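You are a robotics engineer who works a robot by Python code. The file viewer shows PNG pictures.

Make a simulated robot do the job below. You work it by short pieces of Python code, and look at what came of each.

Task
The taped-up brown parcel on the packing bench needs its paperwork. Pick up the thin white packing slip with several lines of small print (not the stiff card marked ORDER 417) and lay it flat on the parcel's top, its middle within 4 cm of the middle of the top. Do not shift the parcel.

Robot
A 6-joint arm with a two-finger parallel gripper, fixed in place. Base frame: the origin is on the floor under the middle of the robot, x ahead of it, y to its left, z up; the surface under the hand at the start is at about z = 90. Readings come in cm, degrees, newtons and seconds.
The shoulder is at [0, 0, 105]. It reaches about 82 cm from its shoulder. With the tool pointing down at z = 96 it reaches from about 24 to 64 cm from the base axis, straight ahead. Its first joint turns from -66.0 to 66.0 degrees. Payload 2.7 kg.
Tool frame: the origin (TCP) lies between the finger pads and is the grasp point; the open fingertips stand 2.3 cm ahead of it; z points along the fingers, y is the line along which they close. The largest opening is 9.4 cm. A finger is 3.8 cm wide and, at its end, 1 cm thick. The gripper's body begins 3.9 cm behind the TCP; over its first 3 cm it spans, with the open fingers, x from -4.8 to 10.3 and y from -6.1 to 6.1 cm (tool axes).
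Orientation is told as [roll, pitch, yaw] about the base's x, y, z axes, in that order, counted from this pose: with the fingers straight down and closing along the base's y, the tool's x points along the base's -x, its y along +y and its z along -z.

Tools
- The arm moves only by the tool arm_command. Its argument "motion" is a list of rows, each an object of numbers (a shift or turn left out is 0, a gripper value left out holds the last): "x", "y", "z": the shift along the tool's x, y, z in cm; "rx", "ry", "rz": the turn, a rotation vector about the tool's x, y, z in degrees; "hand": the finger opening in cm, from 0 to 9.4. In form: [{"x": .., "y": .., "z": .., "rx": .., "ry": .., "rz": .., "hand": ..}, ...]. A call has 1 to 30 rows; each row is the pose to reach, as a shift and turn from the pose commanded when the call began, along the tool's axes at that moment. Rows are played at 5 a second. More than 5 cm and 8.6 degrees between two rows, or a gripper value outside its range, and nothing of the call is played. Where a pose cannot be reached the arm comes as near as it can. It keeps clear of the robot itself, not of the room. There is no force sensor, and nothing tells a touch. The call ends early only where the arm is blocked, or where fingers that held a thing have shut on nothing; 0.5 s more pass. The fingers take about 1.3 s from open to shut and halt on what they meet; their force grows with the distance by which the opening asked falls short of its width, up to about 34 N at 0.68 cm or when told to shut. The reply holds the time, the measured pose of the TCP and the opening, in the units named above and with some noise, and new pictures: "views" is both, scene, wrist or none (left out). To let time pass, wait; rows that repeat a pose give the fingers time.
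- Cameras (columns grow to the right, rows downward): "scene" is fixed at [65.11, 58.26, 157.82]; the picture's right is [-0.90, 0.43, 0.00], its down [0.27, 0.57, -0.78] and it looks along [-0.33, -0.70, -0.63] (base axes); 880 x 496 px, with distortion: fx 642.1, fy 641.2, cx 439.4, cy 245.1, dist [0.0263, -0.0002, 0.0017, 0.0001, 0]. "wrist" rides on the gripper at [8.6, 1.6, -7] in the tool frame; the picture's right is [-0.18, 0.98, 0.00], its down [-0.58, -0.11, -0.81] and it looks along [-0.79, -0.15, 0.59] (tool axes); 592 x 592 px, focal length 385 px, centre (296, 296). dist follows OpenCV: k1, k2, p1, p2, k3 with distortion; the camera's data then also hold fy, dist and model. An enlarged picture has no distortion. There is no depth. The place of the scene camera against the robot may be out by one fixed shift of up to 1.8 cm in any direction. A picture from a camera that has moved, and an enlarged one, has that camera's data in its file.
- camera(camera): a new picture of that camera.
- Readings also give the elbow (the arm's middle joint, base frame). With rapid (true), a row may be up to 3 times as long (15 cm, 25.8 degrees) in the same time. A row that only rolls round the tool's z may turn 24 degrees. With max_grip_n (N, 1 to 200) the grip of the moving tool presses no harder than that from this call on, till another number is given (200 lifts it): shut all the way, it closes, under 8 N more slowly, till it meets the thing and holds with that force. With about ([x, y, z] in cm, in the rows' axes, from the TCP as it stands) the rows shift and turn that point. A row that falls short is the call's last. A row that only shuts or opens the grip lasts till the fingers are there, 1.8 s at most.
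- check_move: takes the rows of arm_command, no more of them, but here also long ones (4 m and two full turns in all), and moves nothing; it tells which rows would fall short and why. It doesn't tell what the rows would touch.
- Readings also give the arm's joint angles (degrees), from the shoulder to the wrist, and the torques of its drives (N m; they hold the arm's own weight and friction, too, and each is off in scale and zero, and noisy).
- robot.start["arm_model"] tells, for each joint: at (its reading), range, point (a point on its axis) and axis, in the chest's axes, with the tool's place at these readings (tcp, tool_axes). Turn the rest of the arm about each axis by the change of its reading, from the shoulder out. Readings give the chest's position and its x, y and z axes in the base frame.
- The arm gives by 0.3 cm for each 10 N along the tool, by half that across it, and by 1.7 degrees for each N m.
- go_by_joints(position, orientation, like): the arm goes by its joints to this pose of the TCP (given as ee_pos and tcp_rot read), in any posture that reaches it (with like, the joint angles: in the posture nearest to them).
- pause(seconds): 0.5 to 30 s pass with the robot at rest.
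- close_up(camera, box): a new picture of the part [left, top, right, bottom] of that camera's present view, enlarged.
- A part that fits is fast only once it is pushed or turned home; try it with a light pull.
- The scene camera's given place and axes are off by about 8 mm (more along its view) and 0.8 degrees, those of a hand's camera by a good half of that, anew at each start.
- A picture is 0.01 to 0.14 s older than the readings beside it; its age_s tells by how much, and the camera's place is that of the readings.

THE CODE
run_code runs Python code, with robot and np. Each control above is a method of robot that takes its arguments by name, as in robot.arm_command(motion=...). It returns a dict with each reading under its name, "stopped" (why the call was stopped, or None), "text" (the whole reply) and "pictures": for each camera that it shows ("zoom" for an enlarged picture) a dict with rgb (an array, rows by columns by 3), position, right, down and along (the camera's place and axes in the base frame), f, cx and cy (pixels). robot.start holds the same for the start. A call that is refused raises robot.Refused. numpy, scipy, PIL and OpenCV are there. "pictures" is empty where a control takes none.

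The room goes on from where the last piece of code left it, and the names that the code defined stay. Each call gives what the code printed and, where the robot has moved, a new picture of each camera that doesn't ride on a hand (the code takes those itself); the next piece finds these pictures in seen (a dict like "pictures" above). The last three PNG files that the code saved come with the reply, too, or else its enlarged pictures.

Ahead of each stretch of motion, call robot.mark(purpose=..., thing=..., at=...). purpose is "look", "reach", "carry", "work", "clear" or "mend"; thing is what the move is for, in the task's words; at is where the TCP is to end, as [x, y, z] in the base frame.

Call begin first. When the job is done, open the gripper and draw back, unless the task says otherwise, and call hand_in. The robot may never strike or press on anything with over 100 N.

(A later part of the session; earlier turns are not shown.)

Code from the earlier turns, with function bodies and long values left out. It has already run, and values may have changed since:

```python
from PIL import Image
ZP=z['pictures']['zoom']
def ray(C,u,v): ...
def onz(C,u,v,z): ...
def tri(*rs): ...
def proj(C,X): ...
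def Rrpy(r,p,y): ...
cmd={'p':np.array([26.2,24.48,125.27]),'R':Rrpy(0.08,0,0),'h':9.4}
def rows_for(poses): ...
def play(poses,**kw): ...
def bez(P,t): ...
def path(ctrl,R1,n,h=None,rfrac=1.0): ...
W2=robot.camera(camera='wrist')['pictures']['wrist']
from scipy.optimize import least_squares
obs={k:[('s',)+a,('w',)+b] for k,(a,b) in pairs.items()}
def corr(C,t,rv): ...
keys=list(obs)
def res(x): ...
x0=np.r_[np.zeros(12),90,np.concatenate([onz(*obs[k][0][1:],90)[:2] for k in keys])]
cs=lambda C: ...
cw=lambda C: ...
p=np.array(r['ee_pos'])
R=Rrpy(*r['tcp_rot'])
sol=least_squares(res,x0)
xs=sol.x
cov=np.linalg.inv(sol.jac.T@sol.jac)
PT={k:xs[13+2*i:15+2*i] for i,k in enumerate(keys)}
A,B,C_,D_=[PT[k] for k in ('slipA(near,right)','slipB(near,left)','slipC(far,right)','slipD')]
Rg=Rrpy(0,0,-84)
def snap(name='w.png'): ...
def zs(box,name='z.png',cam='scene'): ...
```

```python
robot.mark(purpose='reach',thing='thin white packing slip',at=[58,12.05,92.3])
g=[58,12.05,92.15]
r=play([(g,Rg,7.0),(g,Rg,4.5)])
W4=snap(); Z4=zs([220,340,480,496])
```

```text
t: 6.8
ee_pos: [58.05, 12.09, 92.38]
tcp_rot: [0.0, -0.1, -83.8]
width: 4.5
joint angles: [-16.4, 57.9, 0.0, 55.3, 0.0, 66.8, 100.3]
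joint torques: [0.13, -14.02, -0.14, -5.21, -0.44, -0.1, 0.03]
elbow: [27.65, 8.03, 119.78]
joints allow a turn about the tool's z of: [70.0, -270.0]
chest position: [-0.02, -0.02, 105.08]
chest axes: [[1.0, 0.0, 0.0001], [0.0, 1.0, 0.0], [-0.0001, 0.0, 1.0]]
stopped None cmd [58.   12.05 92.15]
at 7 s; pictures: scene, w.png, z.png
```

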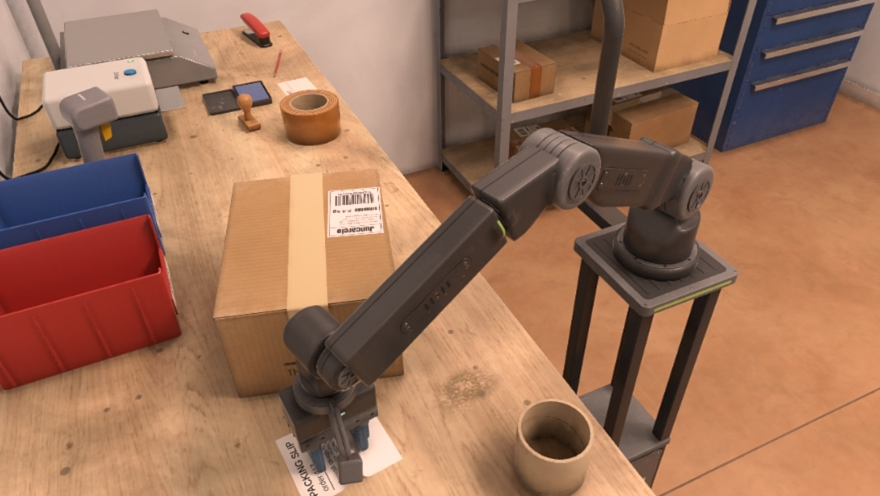

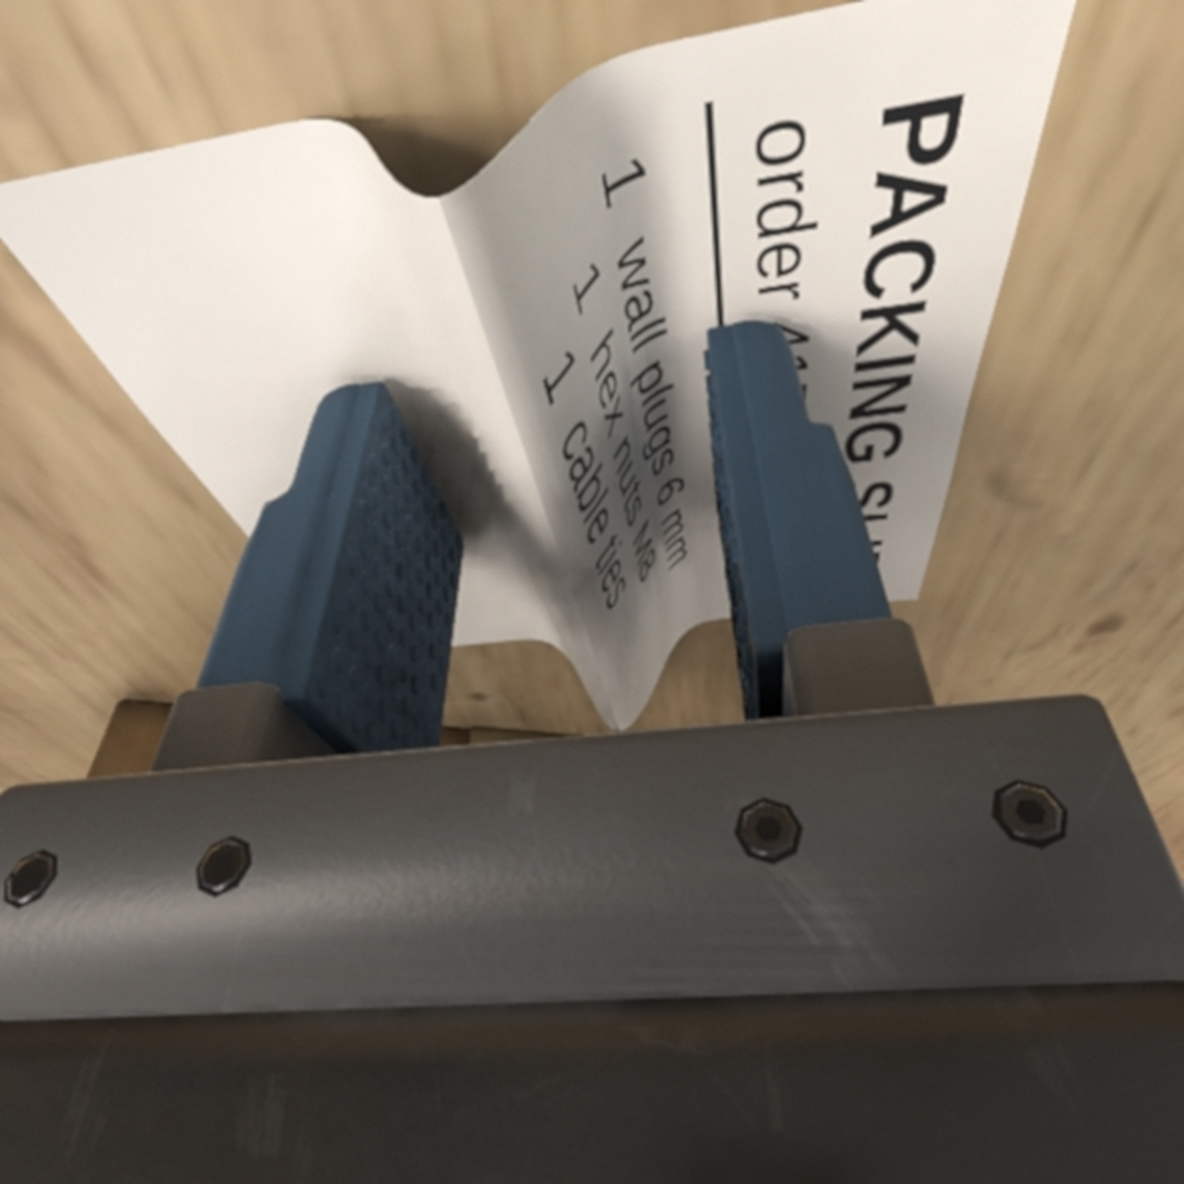

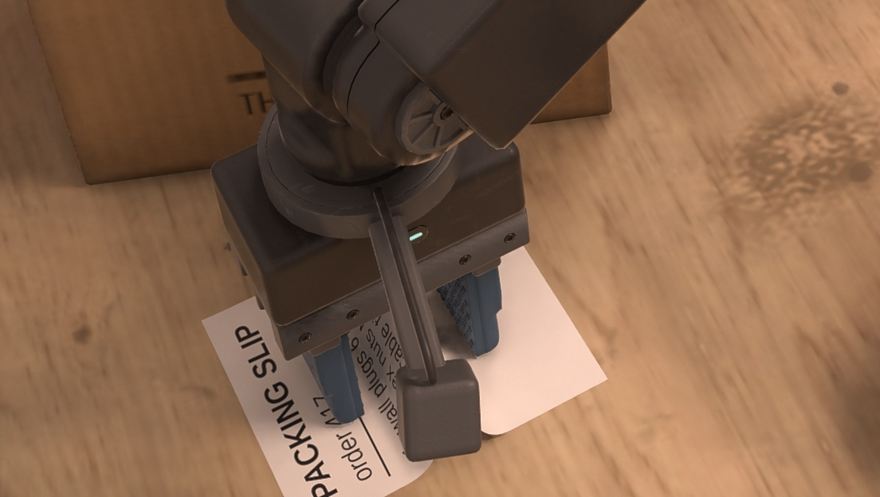

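```python
r=play([(g,Rg,0.7)],max_grip_n=12)
W5=snap(); Z5=zs([220,340,480,496])
```

```text
t: 9.8
ee_pos: [58.04, 12.09, 92.38]
tcp_rot: [0.0, 0.0, -84.2]
width: 0.65
joint angles: [-16.5, 57.8, 0.0, 55.5, 0.0, 66.6, 100.6]
joint torques: [0.09, -14.12, -0.33, -5.37, -0.44, -0.28, 0.02]
elbow: [27.28, 8.21, 119.73]
joints allow a turn about the tool's z of: [70.0, -270.0]
chest position: [-0.02, -0.02, 105.08]
chest axes: [[1.0, 0.0, 0.0001], [0.0, 1.0, 0.0], [-0.0001, 0.0, 1.0]]
stopped None cmd [58.   12.05 92.15]
at 10 s; pictures: scene, w.png, z.png
```

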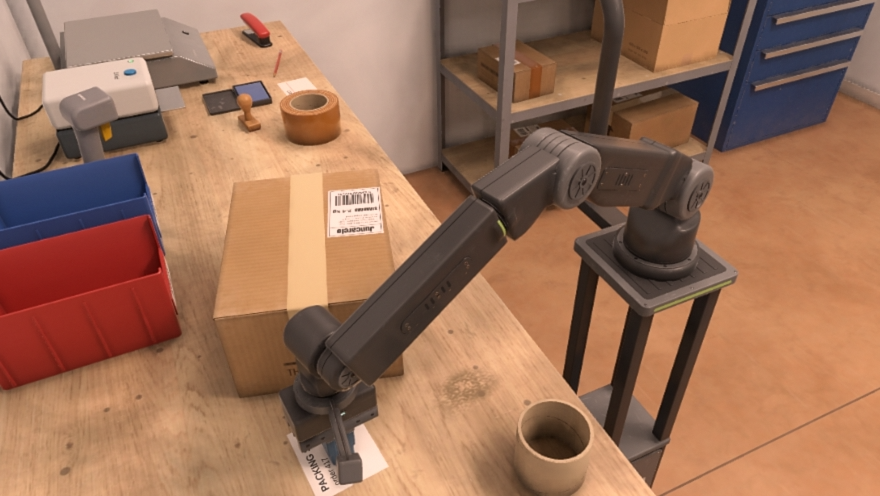

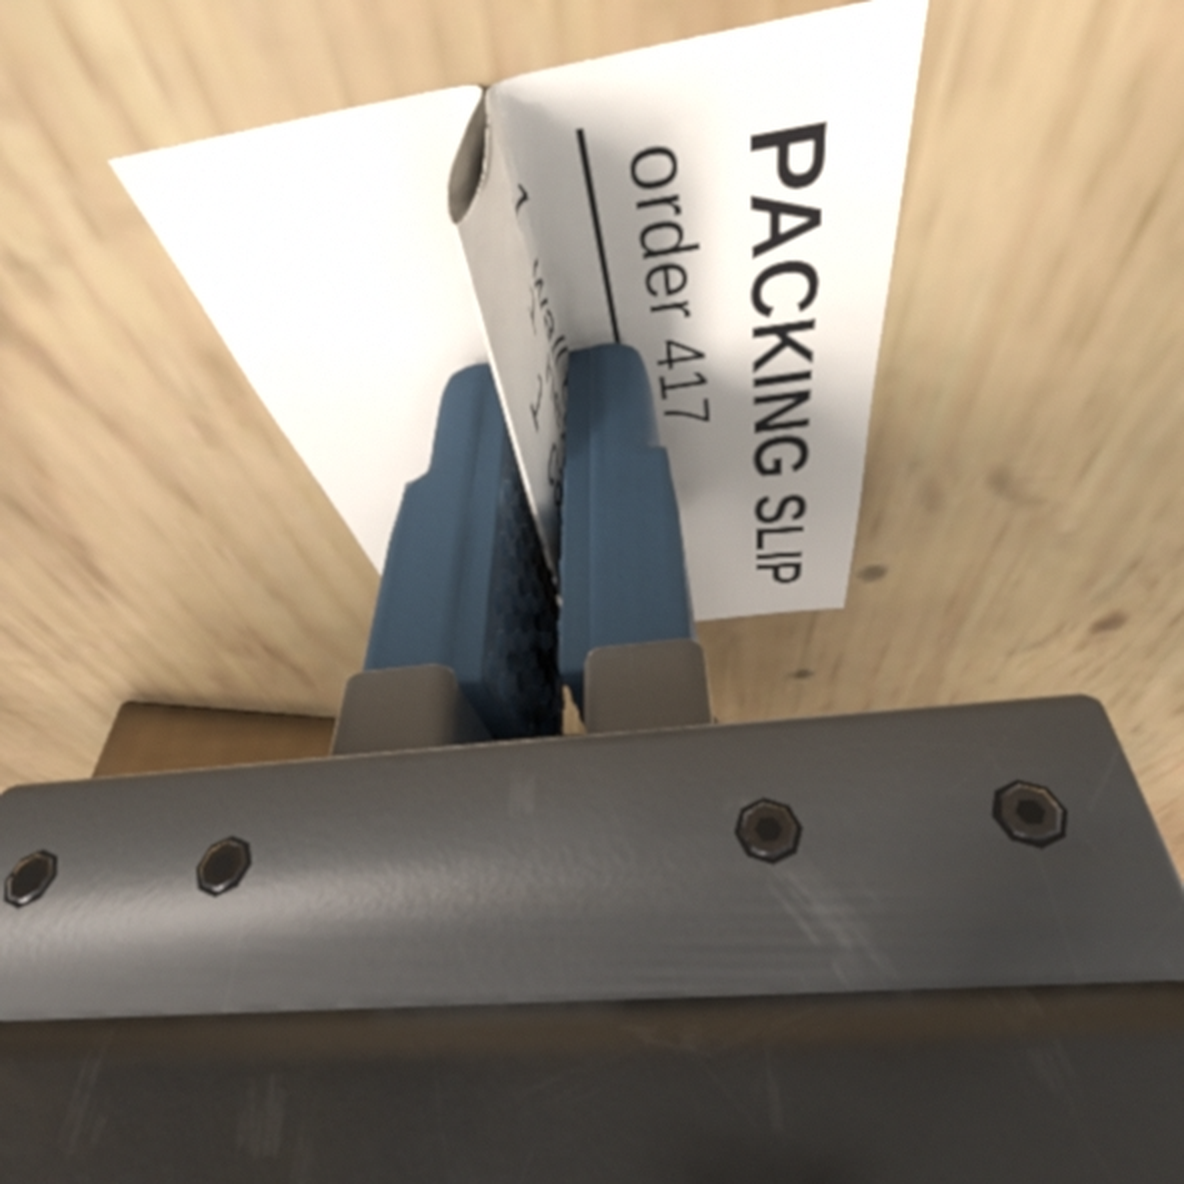

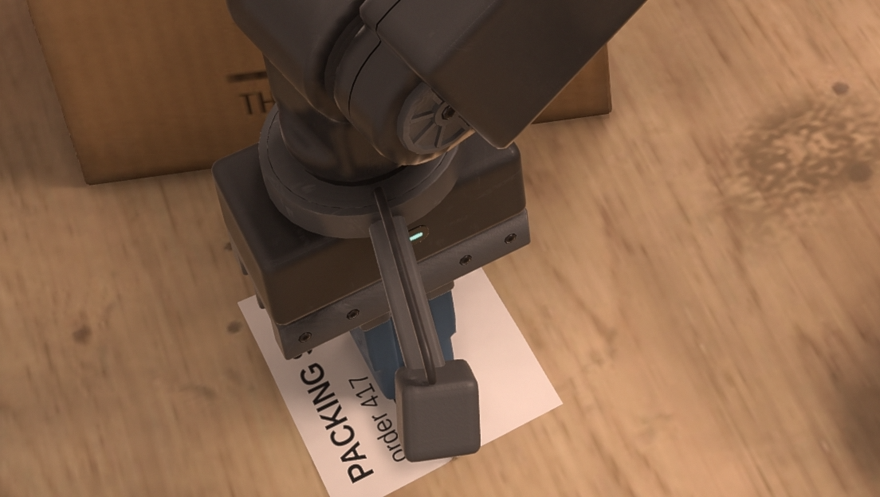

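```python
robot.mark(purpose='carry',thing='thin white packing slip',at=[53.0,-12.2,107.3])
r=play([([58,12.05,92.6],Rg,None),([58,12.05,93.5],Rg,None),([58,12.05,95],Rg,None),([58,12.05,96.5],Rg,None)],views='wrist')
Image.fromarray(r['pictures']['wrist']['rgb']).save('w0.png')
W6=snap(); Z6=zs([220,340,480,496])
```

```text
t: 11.1
ee_pos: [58.01, 11.99, 96.51]
tcp_rot: [0.1, 0.0, -84.2]
width: 0.58
joint angles: [-16.4, 54.7, 0.0, 53.8, 0.0, 71.3, 100.5]
joint torques: [-0.43, -15.95, -0.1, -6.67, -0.62, 0.1, 0.07]
elbow: [26.78, 7.79, 121.3]
joints allow a turn about the tool's z of: [70.0, -270.0]
chest position: [-0.01, -0.02, 105.08]
chest axes: [[1.0, 0.0, 0.0], [0.0, 1.0, 0.0], [0.0, 0.0, 1.0]]
stopped None cmd [58.   12.05 96.5 ]
at 11 s; pictures: scene, w0.png, w.png, z.png
```

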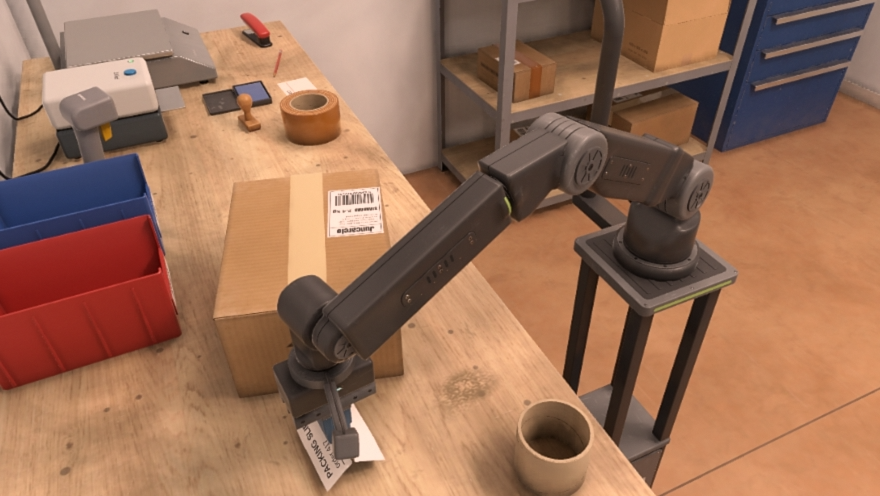

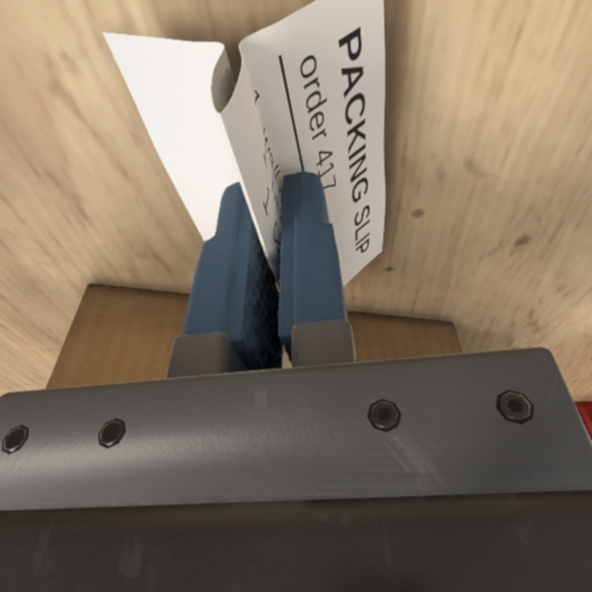

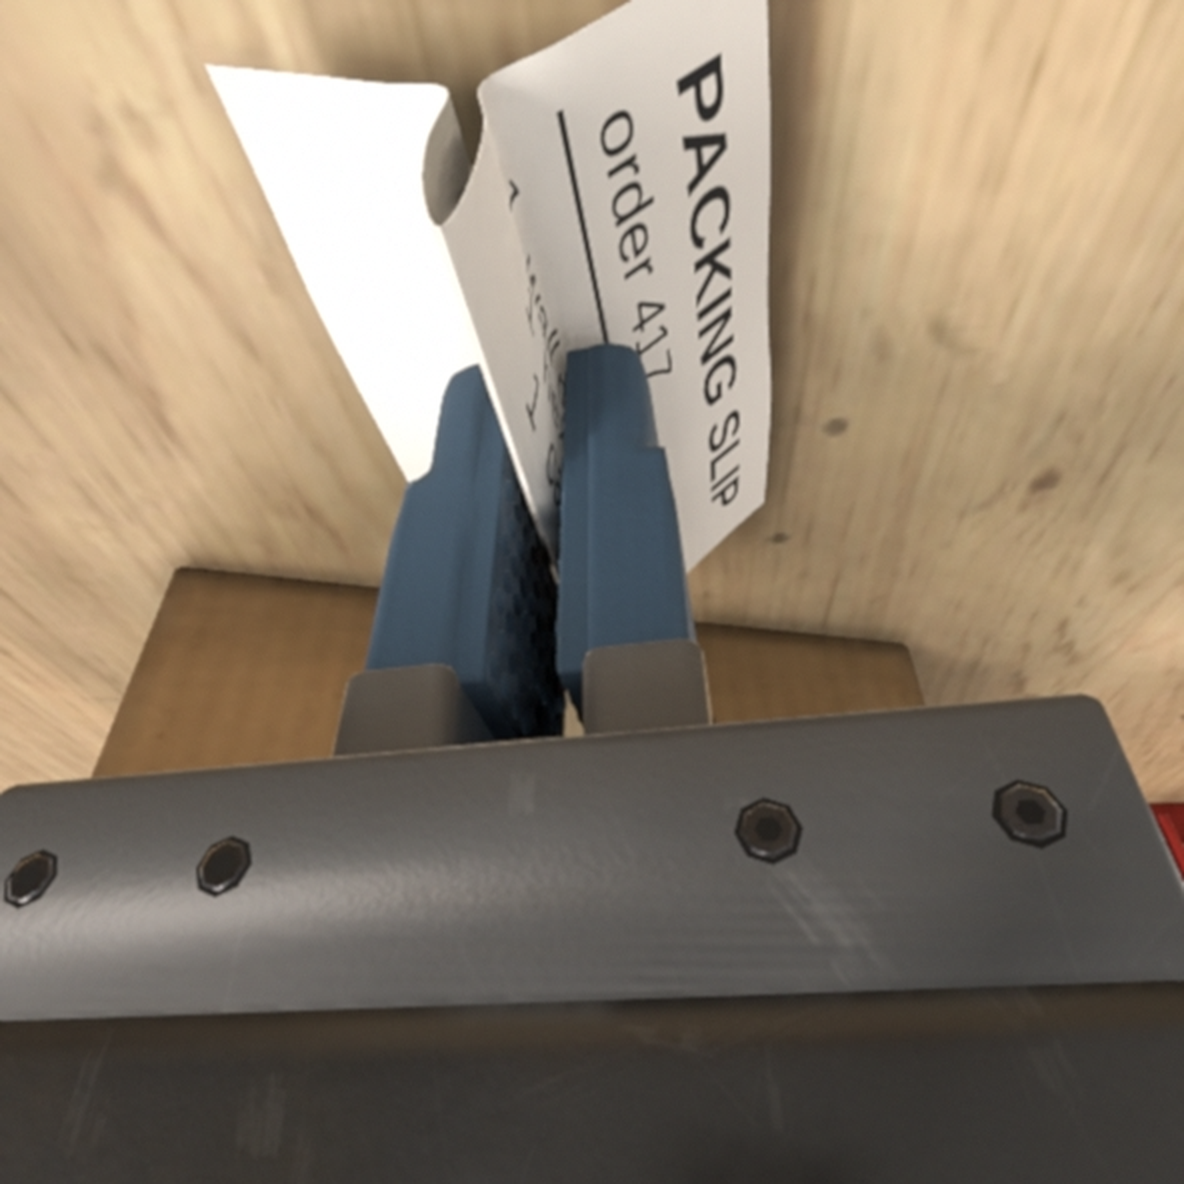

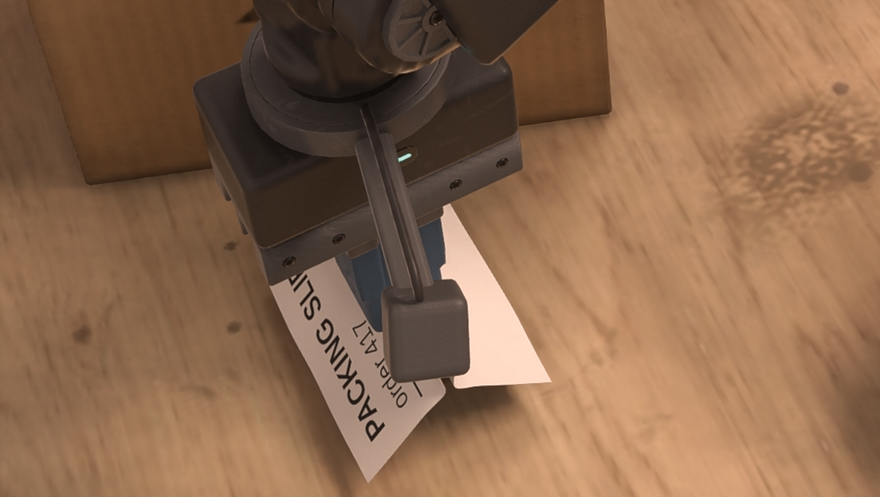

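```python
Rp=Rrpy(0,0,-105.4)
n=22
ctrl=[cmd['p'],[57,12.3,110],[53,15,121],[53,-10,119],[52.9,-12.1,110.8]]
P2=[]
for i in range(1,n+1):
    t=i/n; s=0.4*t+0.6*(3*t*t-2*t**3); u=np.clip((s-0.3)/0.65,0,1); u=3*u*u-2*u**3
    P2.append((bez(ctrl,s),Rrpy(0,0,-84-21.4*u),None))
nrm=np.array([np.sin(np.radians(15.4)),np.cos(np.radians(15.4))])
ok=True
for p_,R_,_ in P2:
    lat=min(((p_+R_@[-5.4,sy,0])[:2]-[46.5,4.8])@nrm for sy in(-4,4)); ver=p_[2]-5.3-105
    ok&=max(lat,ver)>0.4
    print(p_,round(lat,1),round(ver,1))
c=robot.check_move(motion=rows_for(P2))['text']; print(c,ok)
if ok and 'every row is in reach' in c:
    r=play(P2); W7=snap(); Z7=zs([170,140,470,340])
```

```text
[57.9  12.08 97.67] 3.6 -12.6
[57.76 12.12 99.18] 3.6 -11.1
[ 57.55  12.17 100.96] 3.6 -9.3
[ 57.27  12.19 102.94] 3.5 -7.4
[ 56.93  12.12 105.05] 3.3 -5.3
[ 56.53  11.9  107.19] 3.0 -3.1
[ 56.09  11.44 109.28] 2.5 -1.0
[ 55.63  10.68 111.24] 1.6 0.9
[ 55.16   9.56 112.99] 0.4 2.7
[ 54.72   8.06 114.45] -1.1 4.1
[ 54.31   6.2  115.58] -2.9 5.3
[ 53.95   4.02 116.35] -5.0 6.1
[ 53.65   1.63 116.75] -7.2 6.5
[ 53.41  -0.87 116.79] -9.6 6.5
[ 53.23  -3.33 116.51] -11.8 6.2
[ 53.1   -5.63 115.95] -13.9 5.6
[ 53.02  -7.64 115.18] -15.8 4.9
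[ 52.97  -9.28 114.27] -17.3 4.0
[ 52.94 -10.51 113.3 ] -18.5 3.0
[ 52.92 -11.35 112.35] -19.3 2.1
[ 52.91 -11.85 111.5 ] -19.8 1.2
[ 52.9 -12.1 110.8] -20.0 0.5
every row is in reach True
t: 16.0
ee_pos: [52.82, -12.17, 110.91]
tcp_rot: [-0.2, -0.2, -105.4]
width: 0.58
joint angles: [7.8, 38.1, 0.0, 57.7, -0.1, 84.3, 97.6]
joint torques: [-0.06, -15.19, -0.06, -6.29, -0.69, 0.03, 0.04]
elbow: [21.48, -3.06, 128.31]
joints allow a turn about the tool's z of: [70.0, -270.0]
chest position: [-0.01, -0.02, 105.08]
chest axes: [[1.0, 0.0, 0.0], [0.0, 1.0, 0.0], [0.0, 0.0, 1.0]]
stopped None cmd [ 52.9 -12.1 110.8]
at 16 s; pictures: scene, w.png, z.png
```

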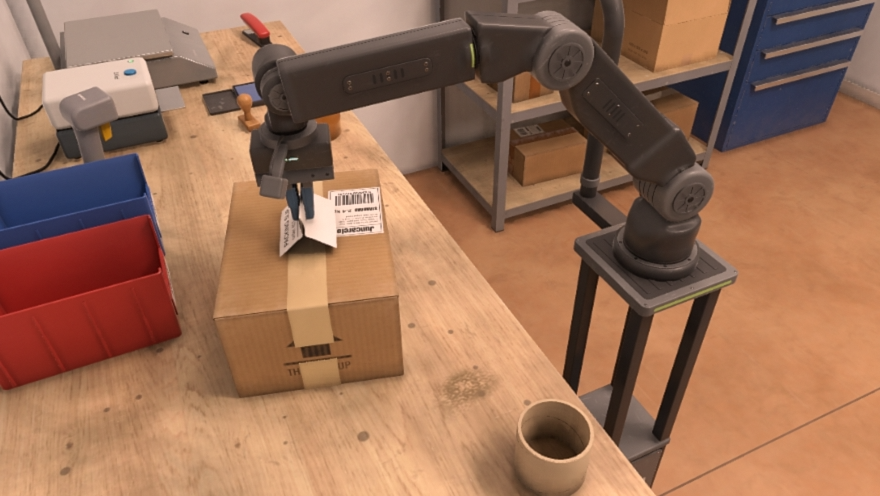

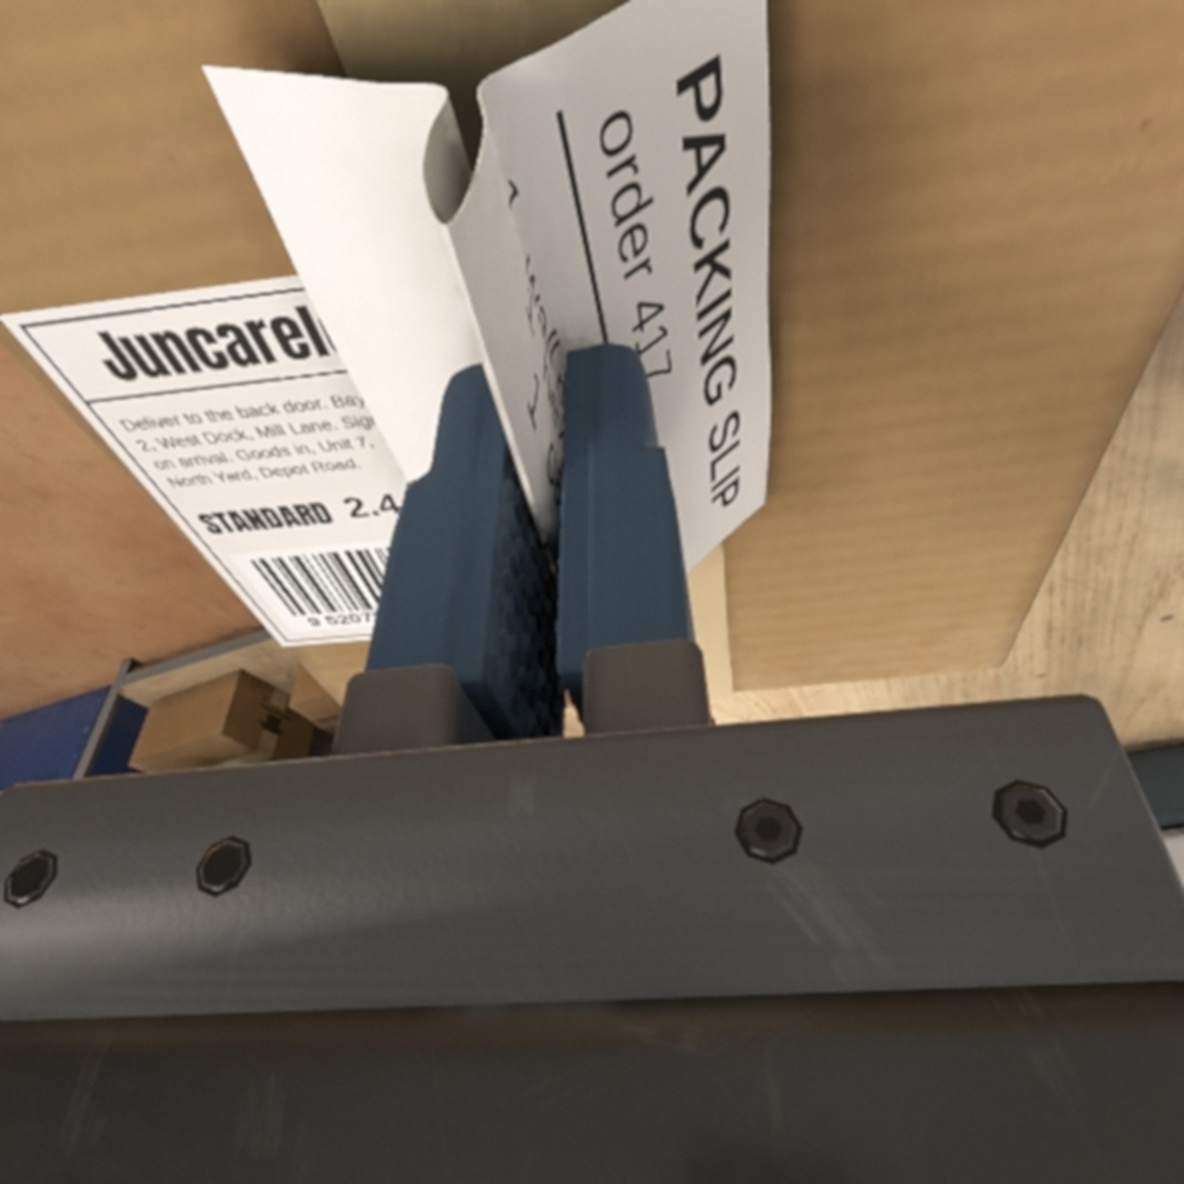

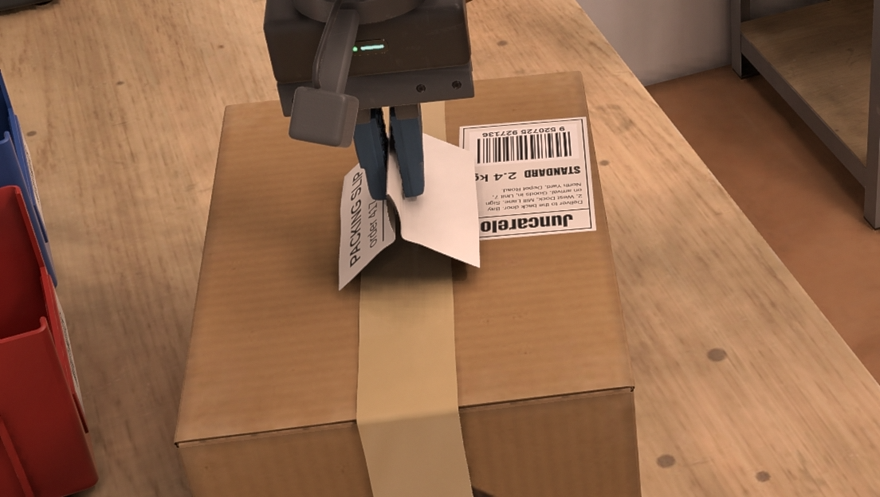

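```python
for a,b in [((596,231),(0.5,158)),((586,117),(141.5,322.5)),((226,105),(501,333))]:
    print(tri(ray(cs(Z7),*a),ray(cw(W7),*b)),onz(cs(Z7),*a,104.8),onz(cw(W7),*b,104.8))
print('wing',tri(ray(cs(Z7),480,267),ray(cw(W7),101,33)))
print(np.mean([onz(cs(Z7),*uv,104.8) for uv in [(175,443),(634,387),(582,71),(226,105)]],0))
```

```text
(array([ 43.71,  -7.31, 105.09]), [0.05, 0.05]) [ 43.64  -7.61 104.8 ] [ 43.34  -7.41 104.8 ]
(array([ 40.24, -17.97, 105.13]), [0.01, 0.01]) [ 40.09 -18.41 104.8 ] [ 39.77 -18.34 104.8 ]
(array([ 59.53, -29.53, 104.67]), [0.06, 0.06]) [ 59.58 -29.21 104.8 ] [ 59.48 -29.4  104.8 ]
wing (array([ 50.68,  -5.94, 105.99]), [0.06, 0.06])
[ 53.02 -12.17 104.8 ]
at 16 s; pictures: none, as the robot has not moved
```

```python
robot.mark(purpose='carry',thing='thin white packing slip',at=[53.0,-12.15,107.9])
r=play([([53.0,-12.15,zz],Rp,None) for zz in (110.2,109.4,108.7,108.2,107.9)])
W8=snap(); Z8=zs([170,140,470,340])
```

```text
t: 17.3
ee_pos: [53.0, -12.14, 107.78]
tcp_rot: [-0.1, -0.1, -105.4]
width: 0.58
joint angles: [7.8, 38.7, 0.0, 62.0, -0.1, 79.5, 97.6]
joint torques: [0.59, -14.42, -0.09, -6.59, -0.64, -0.07, -0.04]
elbow: [22.22, -2.73, 127.93]
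joints allow a turn about the tool's z of: [70.0, -270.0]
chest position: [-0.01, -0.02, 105.08]
chest axes: [[1.0, 0.0, 0.0], [0.0, 1.0, 0.0], [0.0, 0.0, 1.0]]
stopped None cmd [ 53.   -12.15 107.9 ]
at 17 s; pictures: scene, w.png, z.png
```

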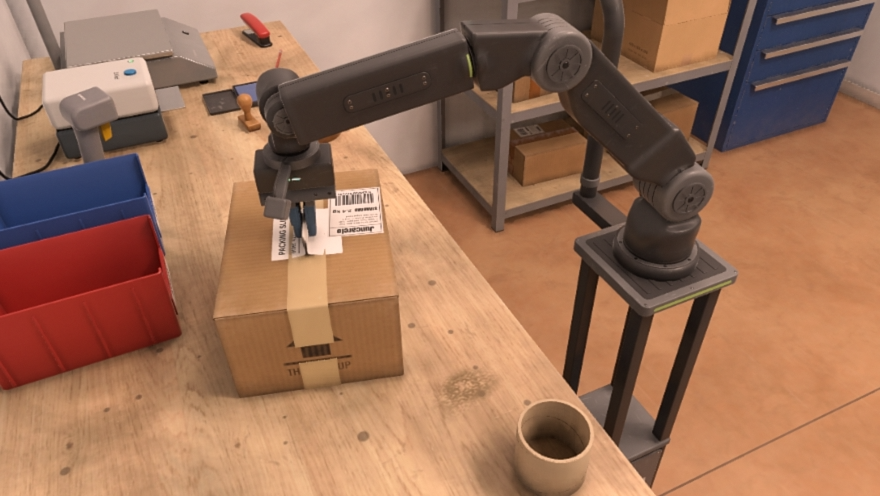

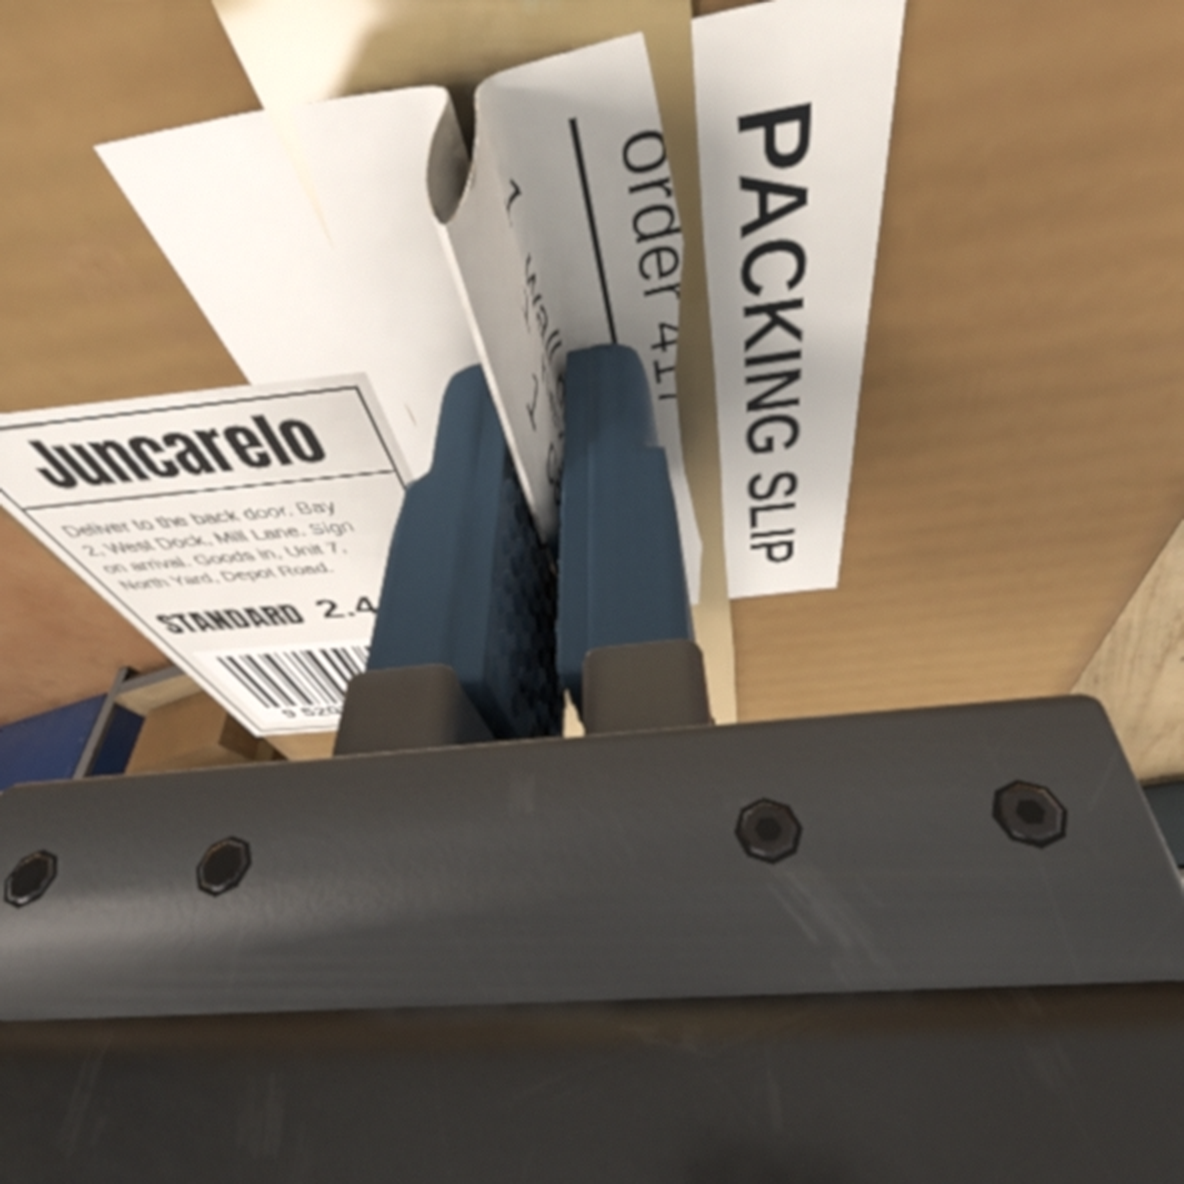

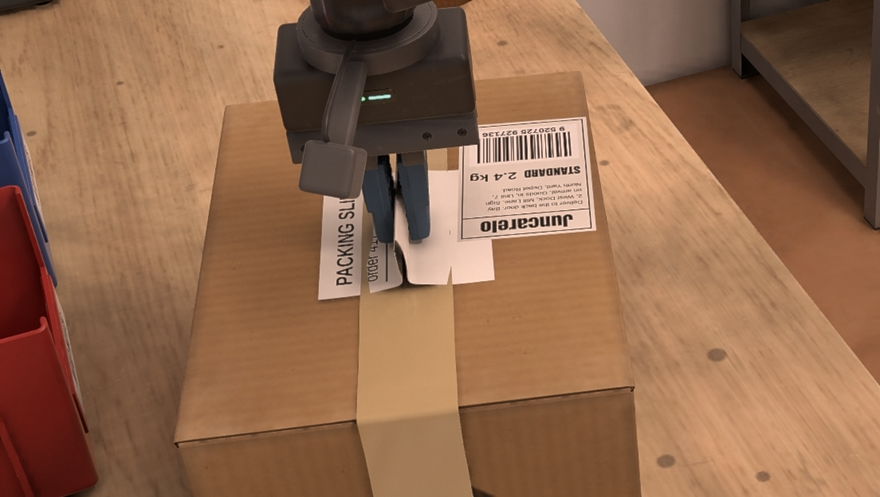

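```python
robot.mark(purpose='clear',thing='thin white packing slip',at=[53.0,-12.15,107.9])
r=play([([53.0,-12.15,107.9],Rp,8.0)])
W9=snap(); Z9=zs([170,140,470,340])
```

```text
t: 18.7
ee_pos: [53.0, -12.16, 107.78]
tcp_rot: [-0.1, -0.1, -105.5]
width: 8.07
joint angles: [7.8, 38.7, 0.0, 62.0, -0.1, 79.5, 97.6]
joint torques: [0.08, -14.59, -0.26, -6.61, -0.66, 0.0, 0.02]
elbow: [22.22, -2.73, 127.93]
joints allow a turn about the tool's z of: [70.0, -270.0]
chest position: [-0.01, -0.02, 105.08]
chest axes: [[1.0, 0.0, 0.0], [0.0, 1.0, 0.0], [0.0, 0.0, 1.0]]
stopped None cmd [ 53.   -12.15 107.9 ]
at 19 s; pictures: scene, w.png, z.png
```

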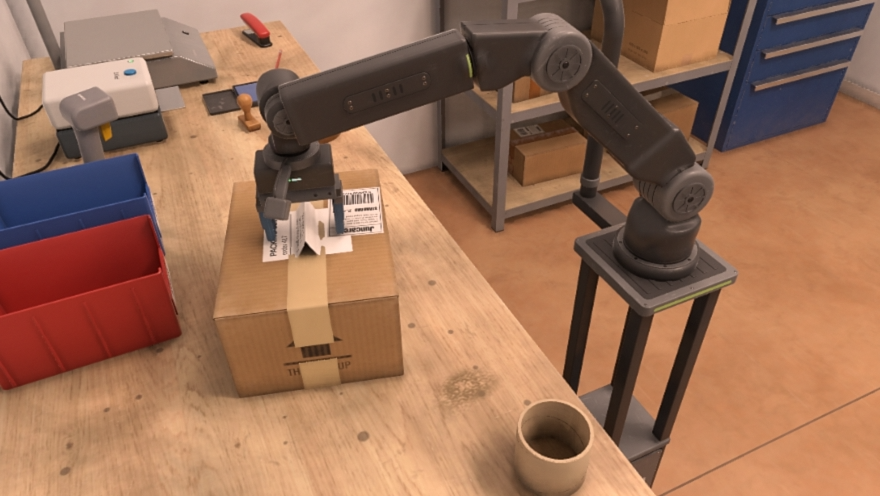

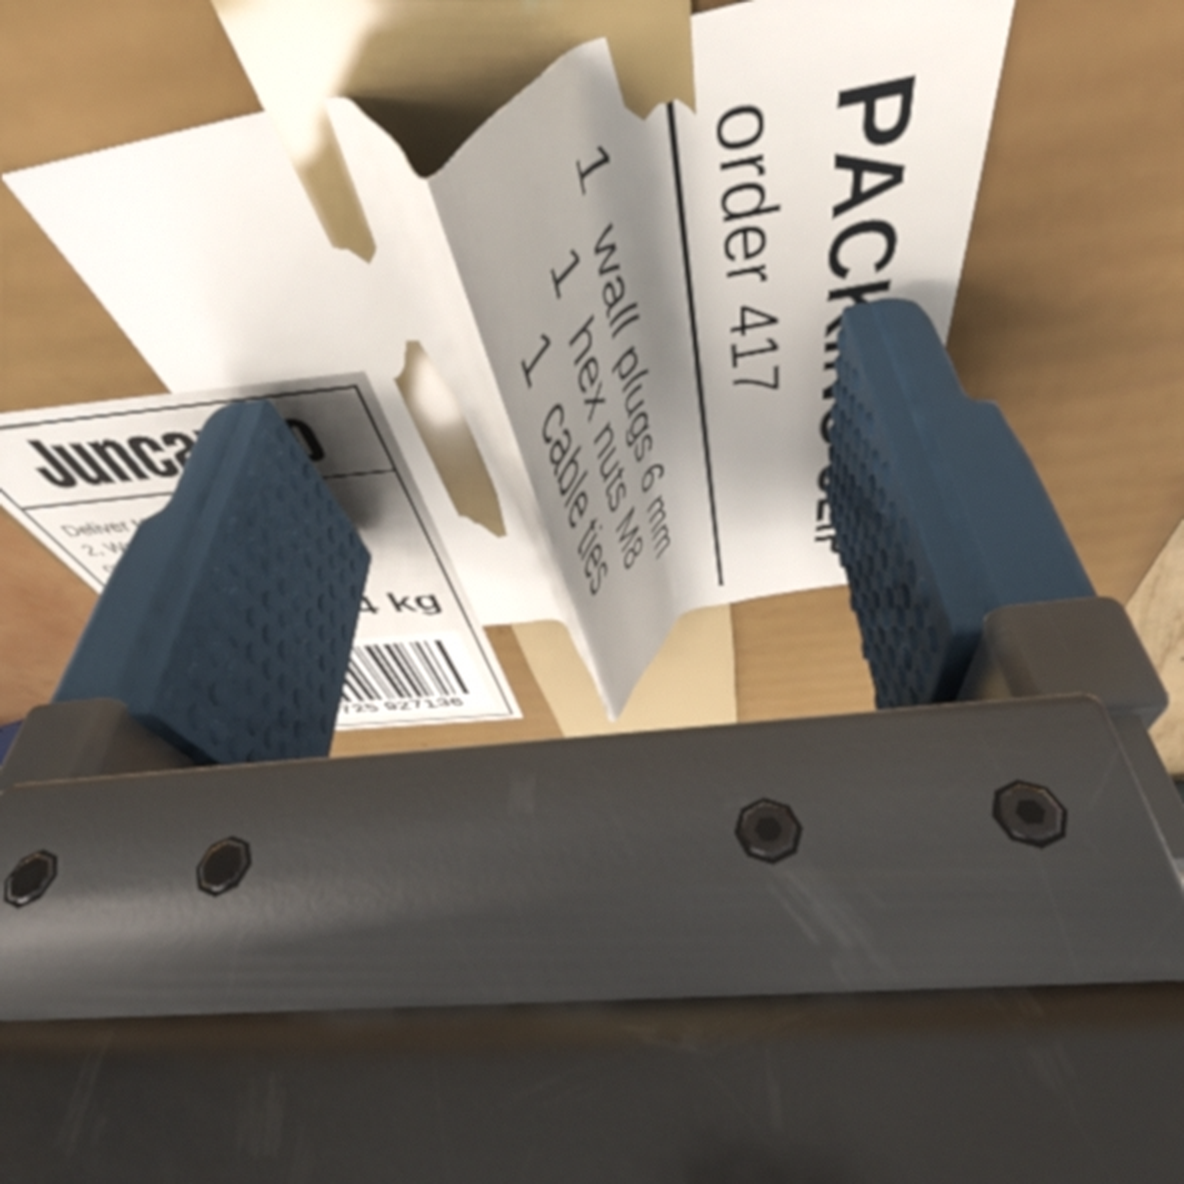

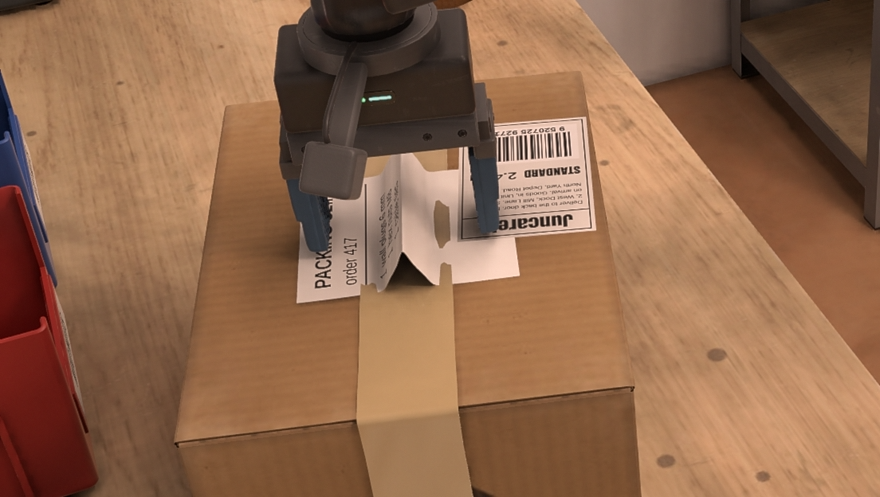

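```python
print('ridge near',tri(ray(cs(Z9),403,252),ray(cw(W9),215,89)))
print('ridge far',tri(ray(cs(Z9),402,153),ray(cw(W9),307,360)))
print('corner',tri(ray(cs(Z9),520,276),ray(cw(W9),1,87.5)))
print('label c',tri(ray(cs(Z9),458,240),ray(cw(W9),183,186)))
print('tape/slip',tri(ray(cs(Z9),360,296),ray(cw(W9),346,8)))
a=onz(cs(Z9),520,276,105);b=onz(cs(Z9),296,303,105);print(a,b,np.linalg.norm(a-b))
pp=np.array(r['ee_pos']);RR=Rrpy(*r['tcp_rot'])
for nm,uv in [('Lfoot',(170,50)),('Rfoot',(302,20)),('Lfoot far',(281,310)),('Rfoot far',(342,305)),('line',(336,52)),('corner',(1,87.5)),('Redge',(507,0))]:
    print(nm,RR.T@(onz(cw(W9),*uv,105.05)-pp))
print('ridge',RR.T@(tri(ray(cs(Z9),403,252),ray(cw(W9),215,89))[0]-pp))
Z10=zs([245,190,375,275])
```

```text
ridge near (array([ 54.32,  -6.91, 107.55]), [0.09, 0.09])
ridge far (array([ 52.36, -14.38, 108.72]), [0.33, 0.33])
corner (array([ 48.73,  -5.5 , 105.02]), [0.06, 0.06])
label c (array([ 50.87,  -9.58, 105.23]), [0.01, 0.01])
tape/slip (array([ 56.73,  -7.71, 104.81]), [0.12, 0.12])
[ 48.78  -5.46 105.  ] [ 60.04  -8.38 105.  ] 11.636671203096697
Lfoot [ 5.28 -1.61  2.72]
Rfoot [5.31 1.36 2.72]
Lfoot far [-5.17 -1.35  2.74]
Rfoot far [-5.28  1.3   2.74]
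line [4.57 2.   2.72]
corner [ 5.25 -5.92  2.73]
Redge [4.89 5.51 2.71]
ridge [ 5.41 -0.13  0.22]
at 19 s; pictures: z.png
```

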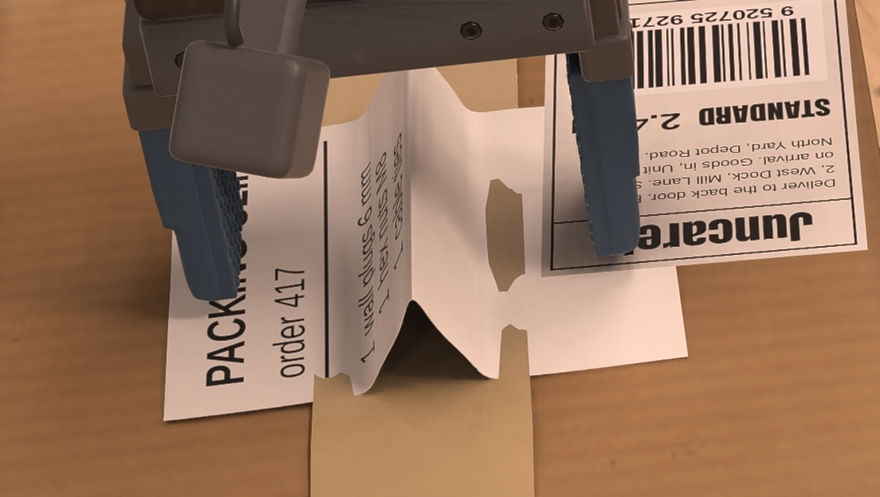

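```python
robot.mark(purpose='work',thing='thin white packing slip',at=[52.9,-12.12,107.3])
c0=[52.9,-12.12]
r=play([(c0+[107.9],Rp,5.0),(c0+[107.9],Rp,5.0),(c0+[107.85],Rp,5.0),(c0+[107.75],Rp,5.0),(c0+[107.5],Rp,5.0),(c0+[107.25],Rp,5.0)],max_grip_n=200)
W10=snap(); Z10=zs([245,190,375,275])
```

```text
t: 20.2
ee_pos: [53.03, -12.05, 107.4]
tcp_rot: [-0.1, -0.1, -105.5]
width: 5.03
joint angles: [7.7, 38.6, 0.0, 63.0, -0.1, 78.5, 97.6]
joint torques: [0.26, -13.6, -0.17, -5.69, -0.56, -0.13, 0.01]
elbow: [22.13, -2.94, 128.31]
joints allow a turn about the tool's z of: [70.0, -270.0]
chest position: [-0.01, -0.02, 105.08]
chest axes: [[1.0, 0.0, 0.0], [0.0, 1.0, 0.0], [0.0, 0.0, 1.0]]
stopped None cmd [ 52.9  -12.12 107.25]
at 20 s; pictures: scene, w.png, z.png
```

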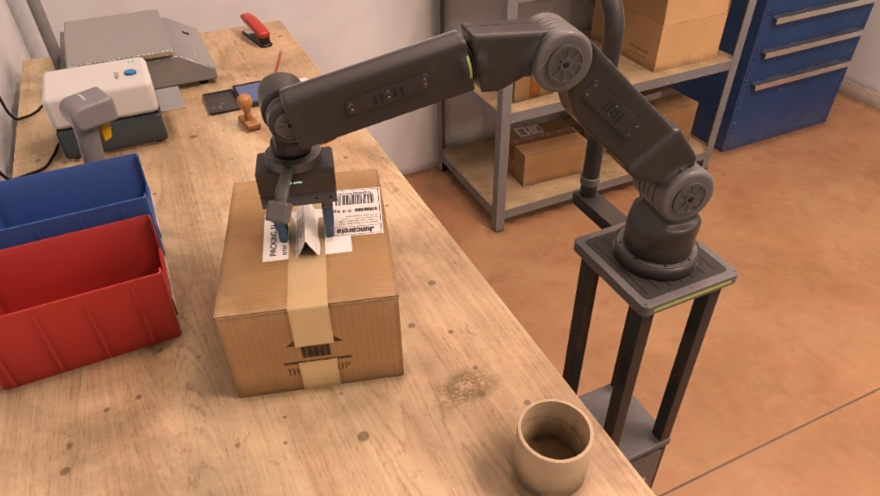

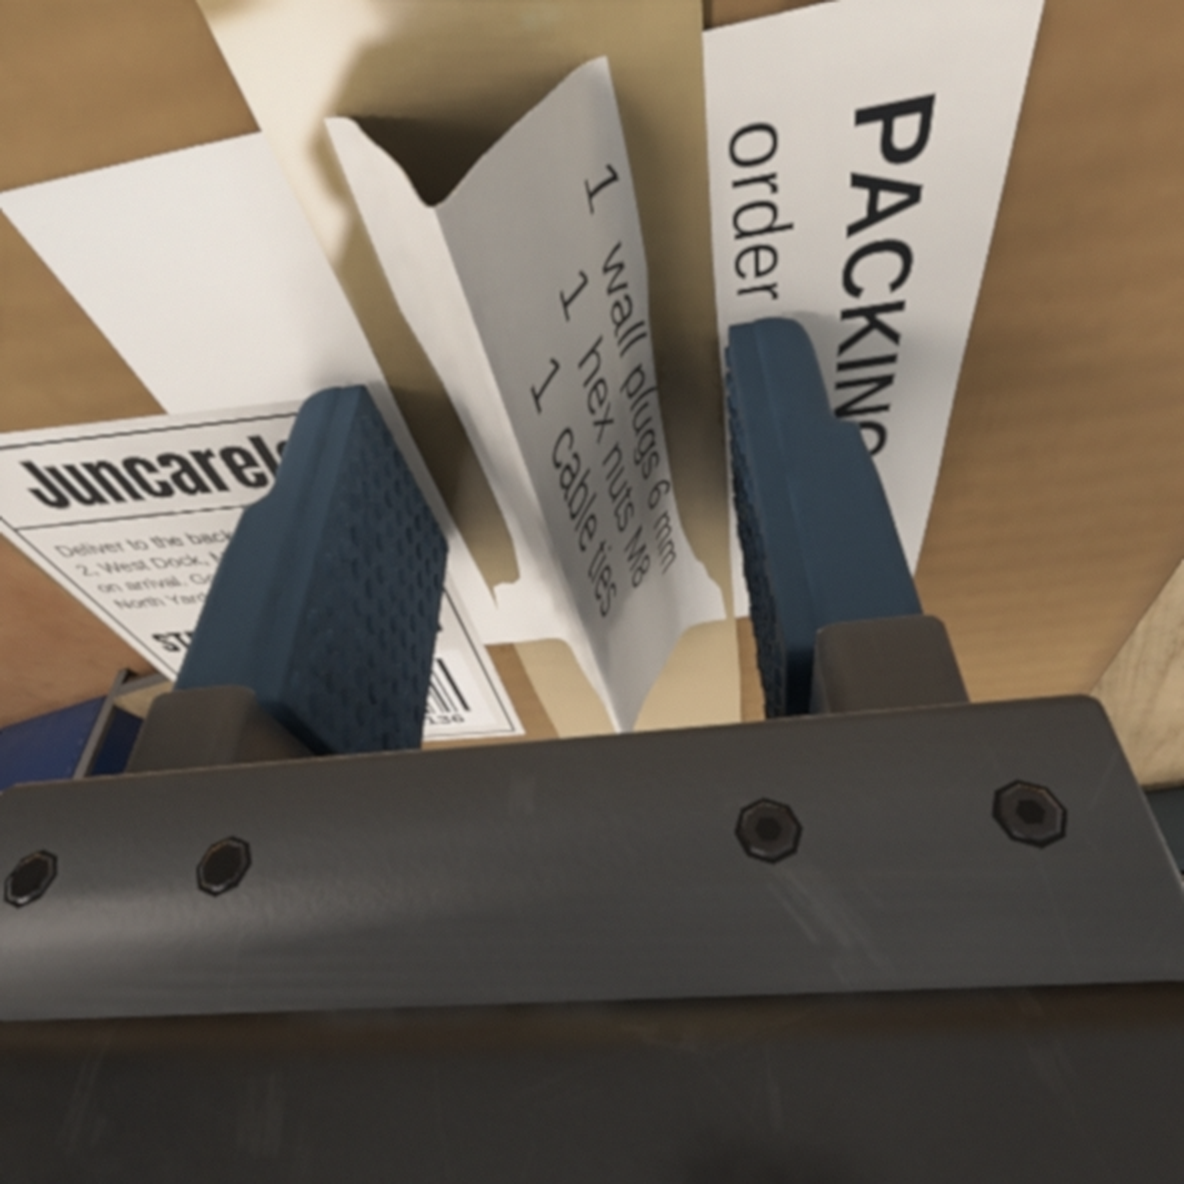

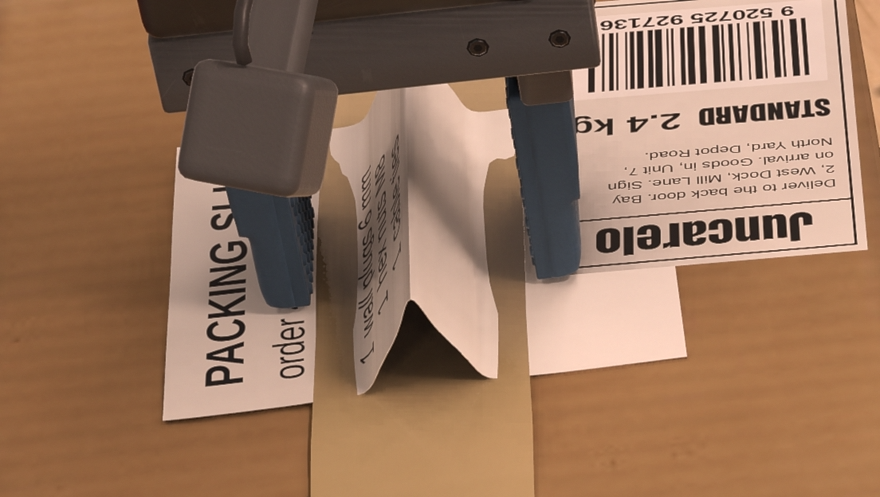

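```python
r=play([(c0+[107.2],Rp,h) for h in (5.4,6.1,6.8,7.5,8.1,8.6,8.6)])
W11=snap(); Z11=zs([245,190,375,275])
```

```text
t: 21.9
ee_pos: [53.07, -12.07, 107.4]
tcp_rot: [0.0, 0.0, -105.5]
width: 8.61
joint angles: [7.8, 38.6, 0.0, 62.9, 0.0, 78.4, 97.6]
joint torques: [-0.04, -12.35, -0.29, -5.09, -0.42, 0.1, 0.01]
elbow: [22.1, -2.99, 128.37]
joints allow a turn about the tool's z of: [70.0, -270.0]
chest position: [-0.01, -0.02, 105.08]
chest axes: [[1.0, 0.0, 0.0], [0.0, 1.0, 0.0], [0.0, 0.0, 1.0]]
stopped None cmd [ 52.9  -12.12 107.2 ]
at 22 s; pictures: scene, w.png, z.png
```

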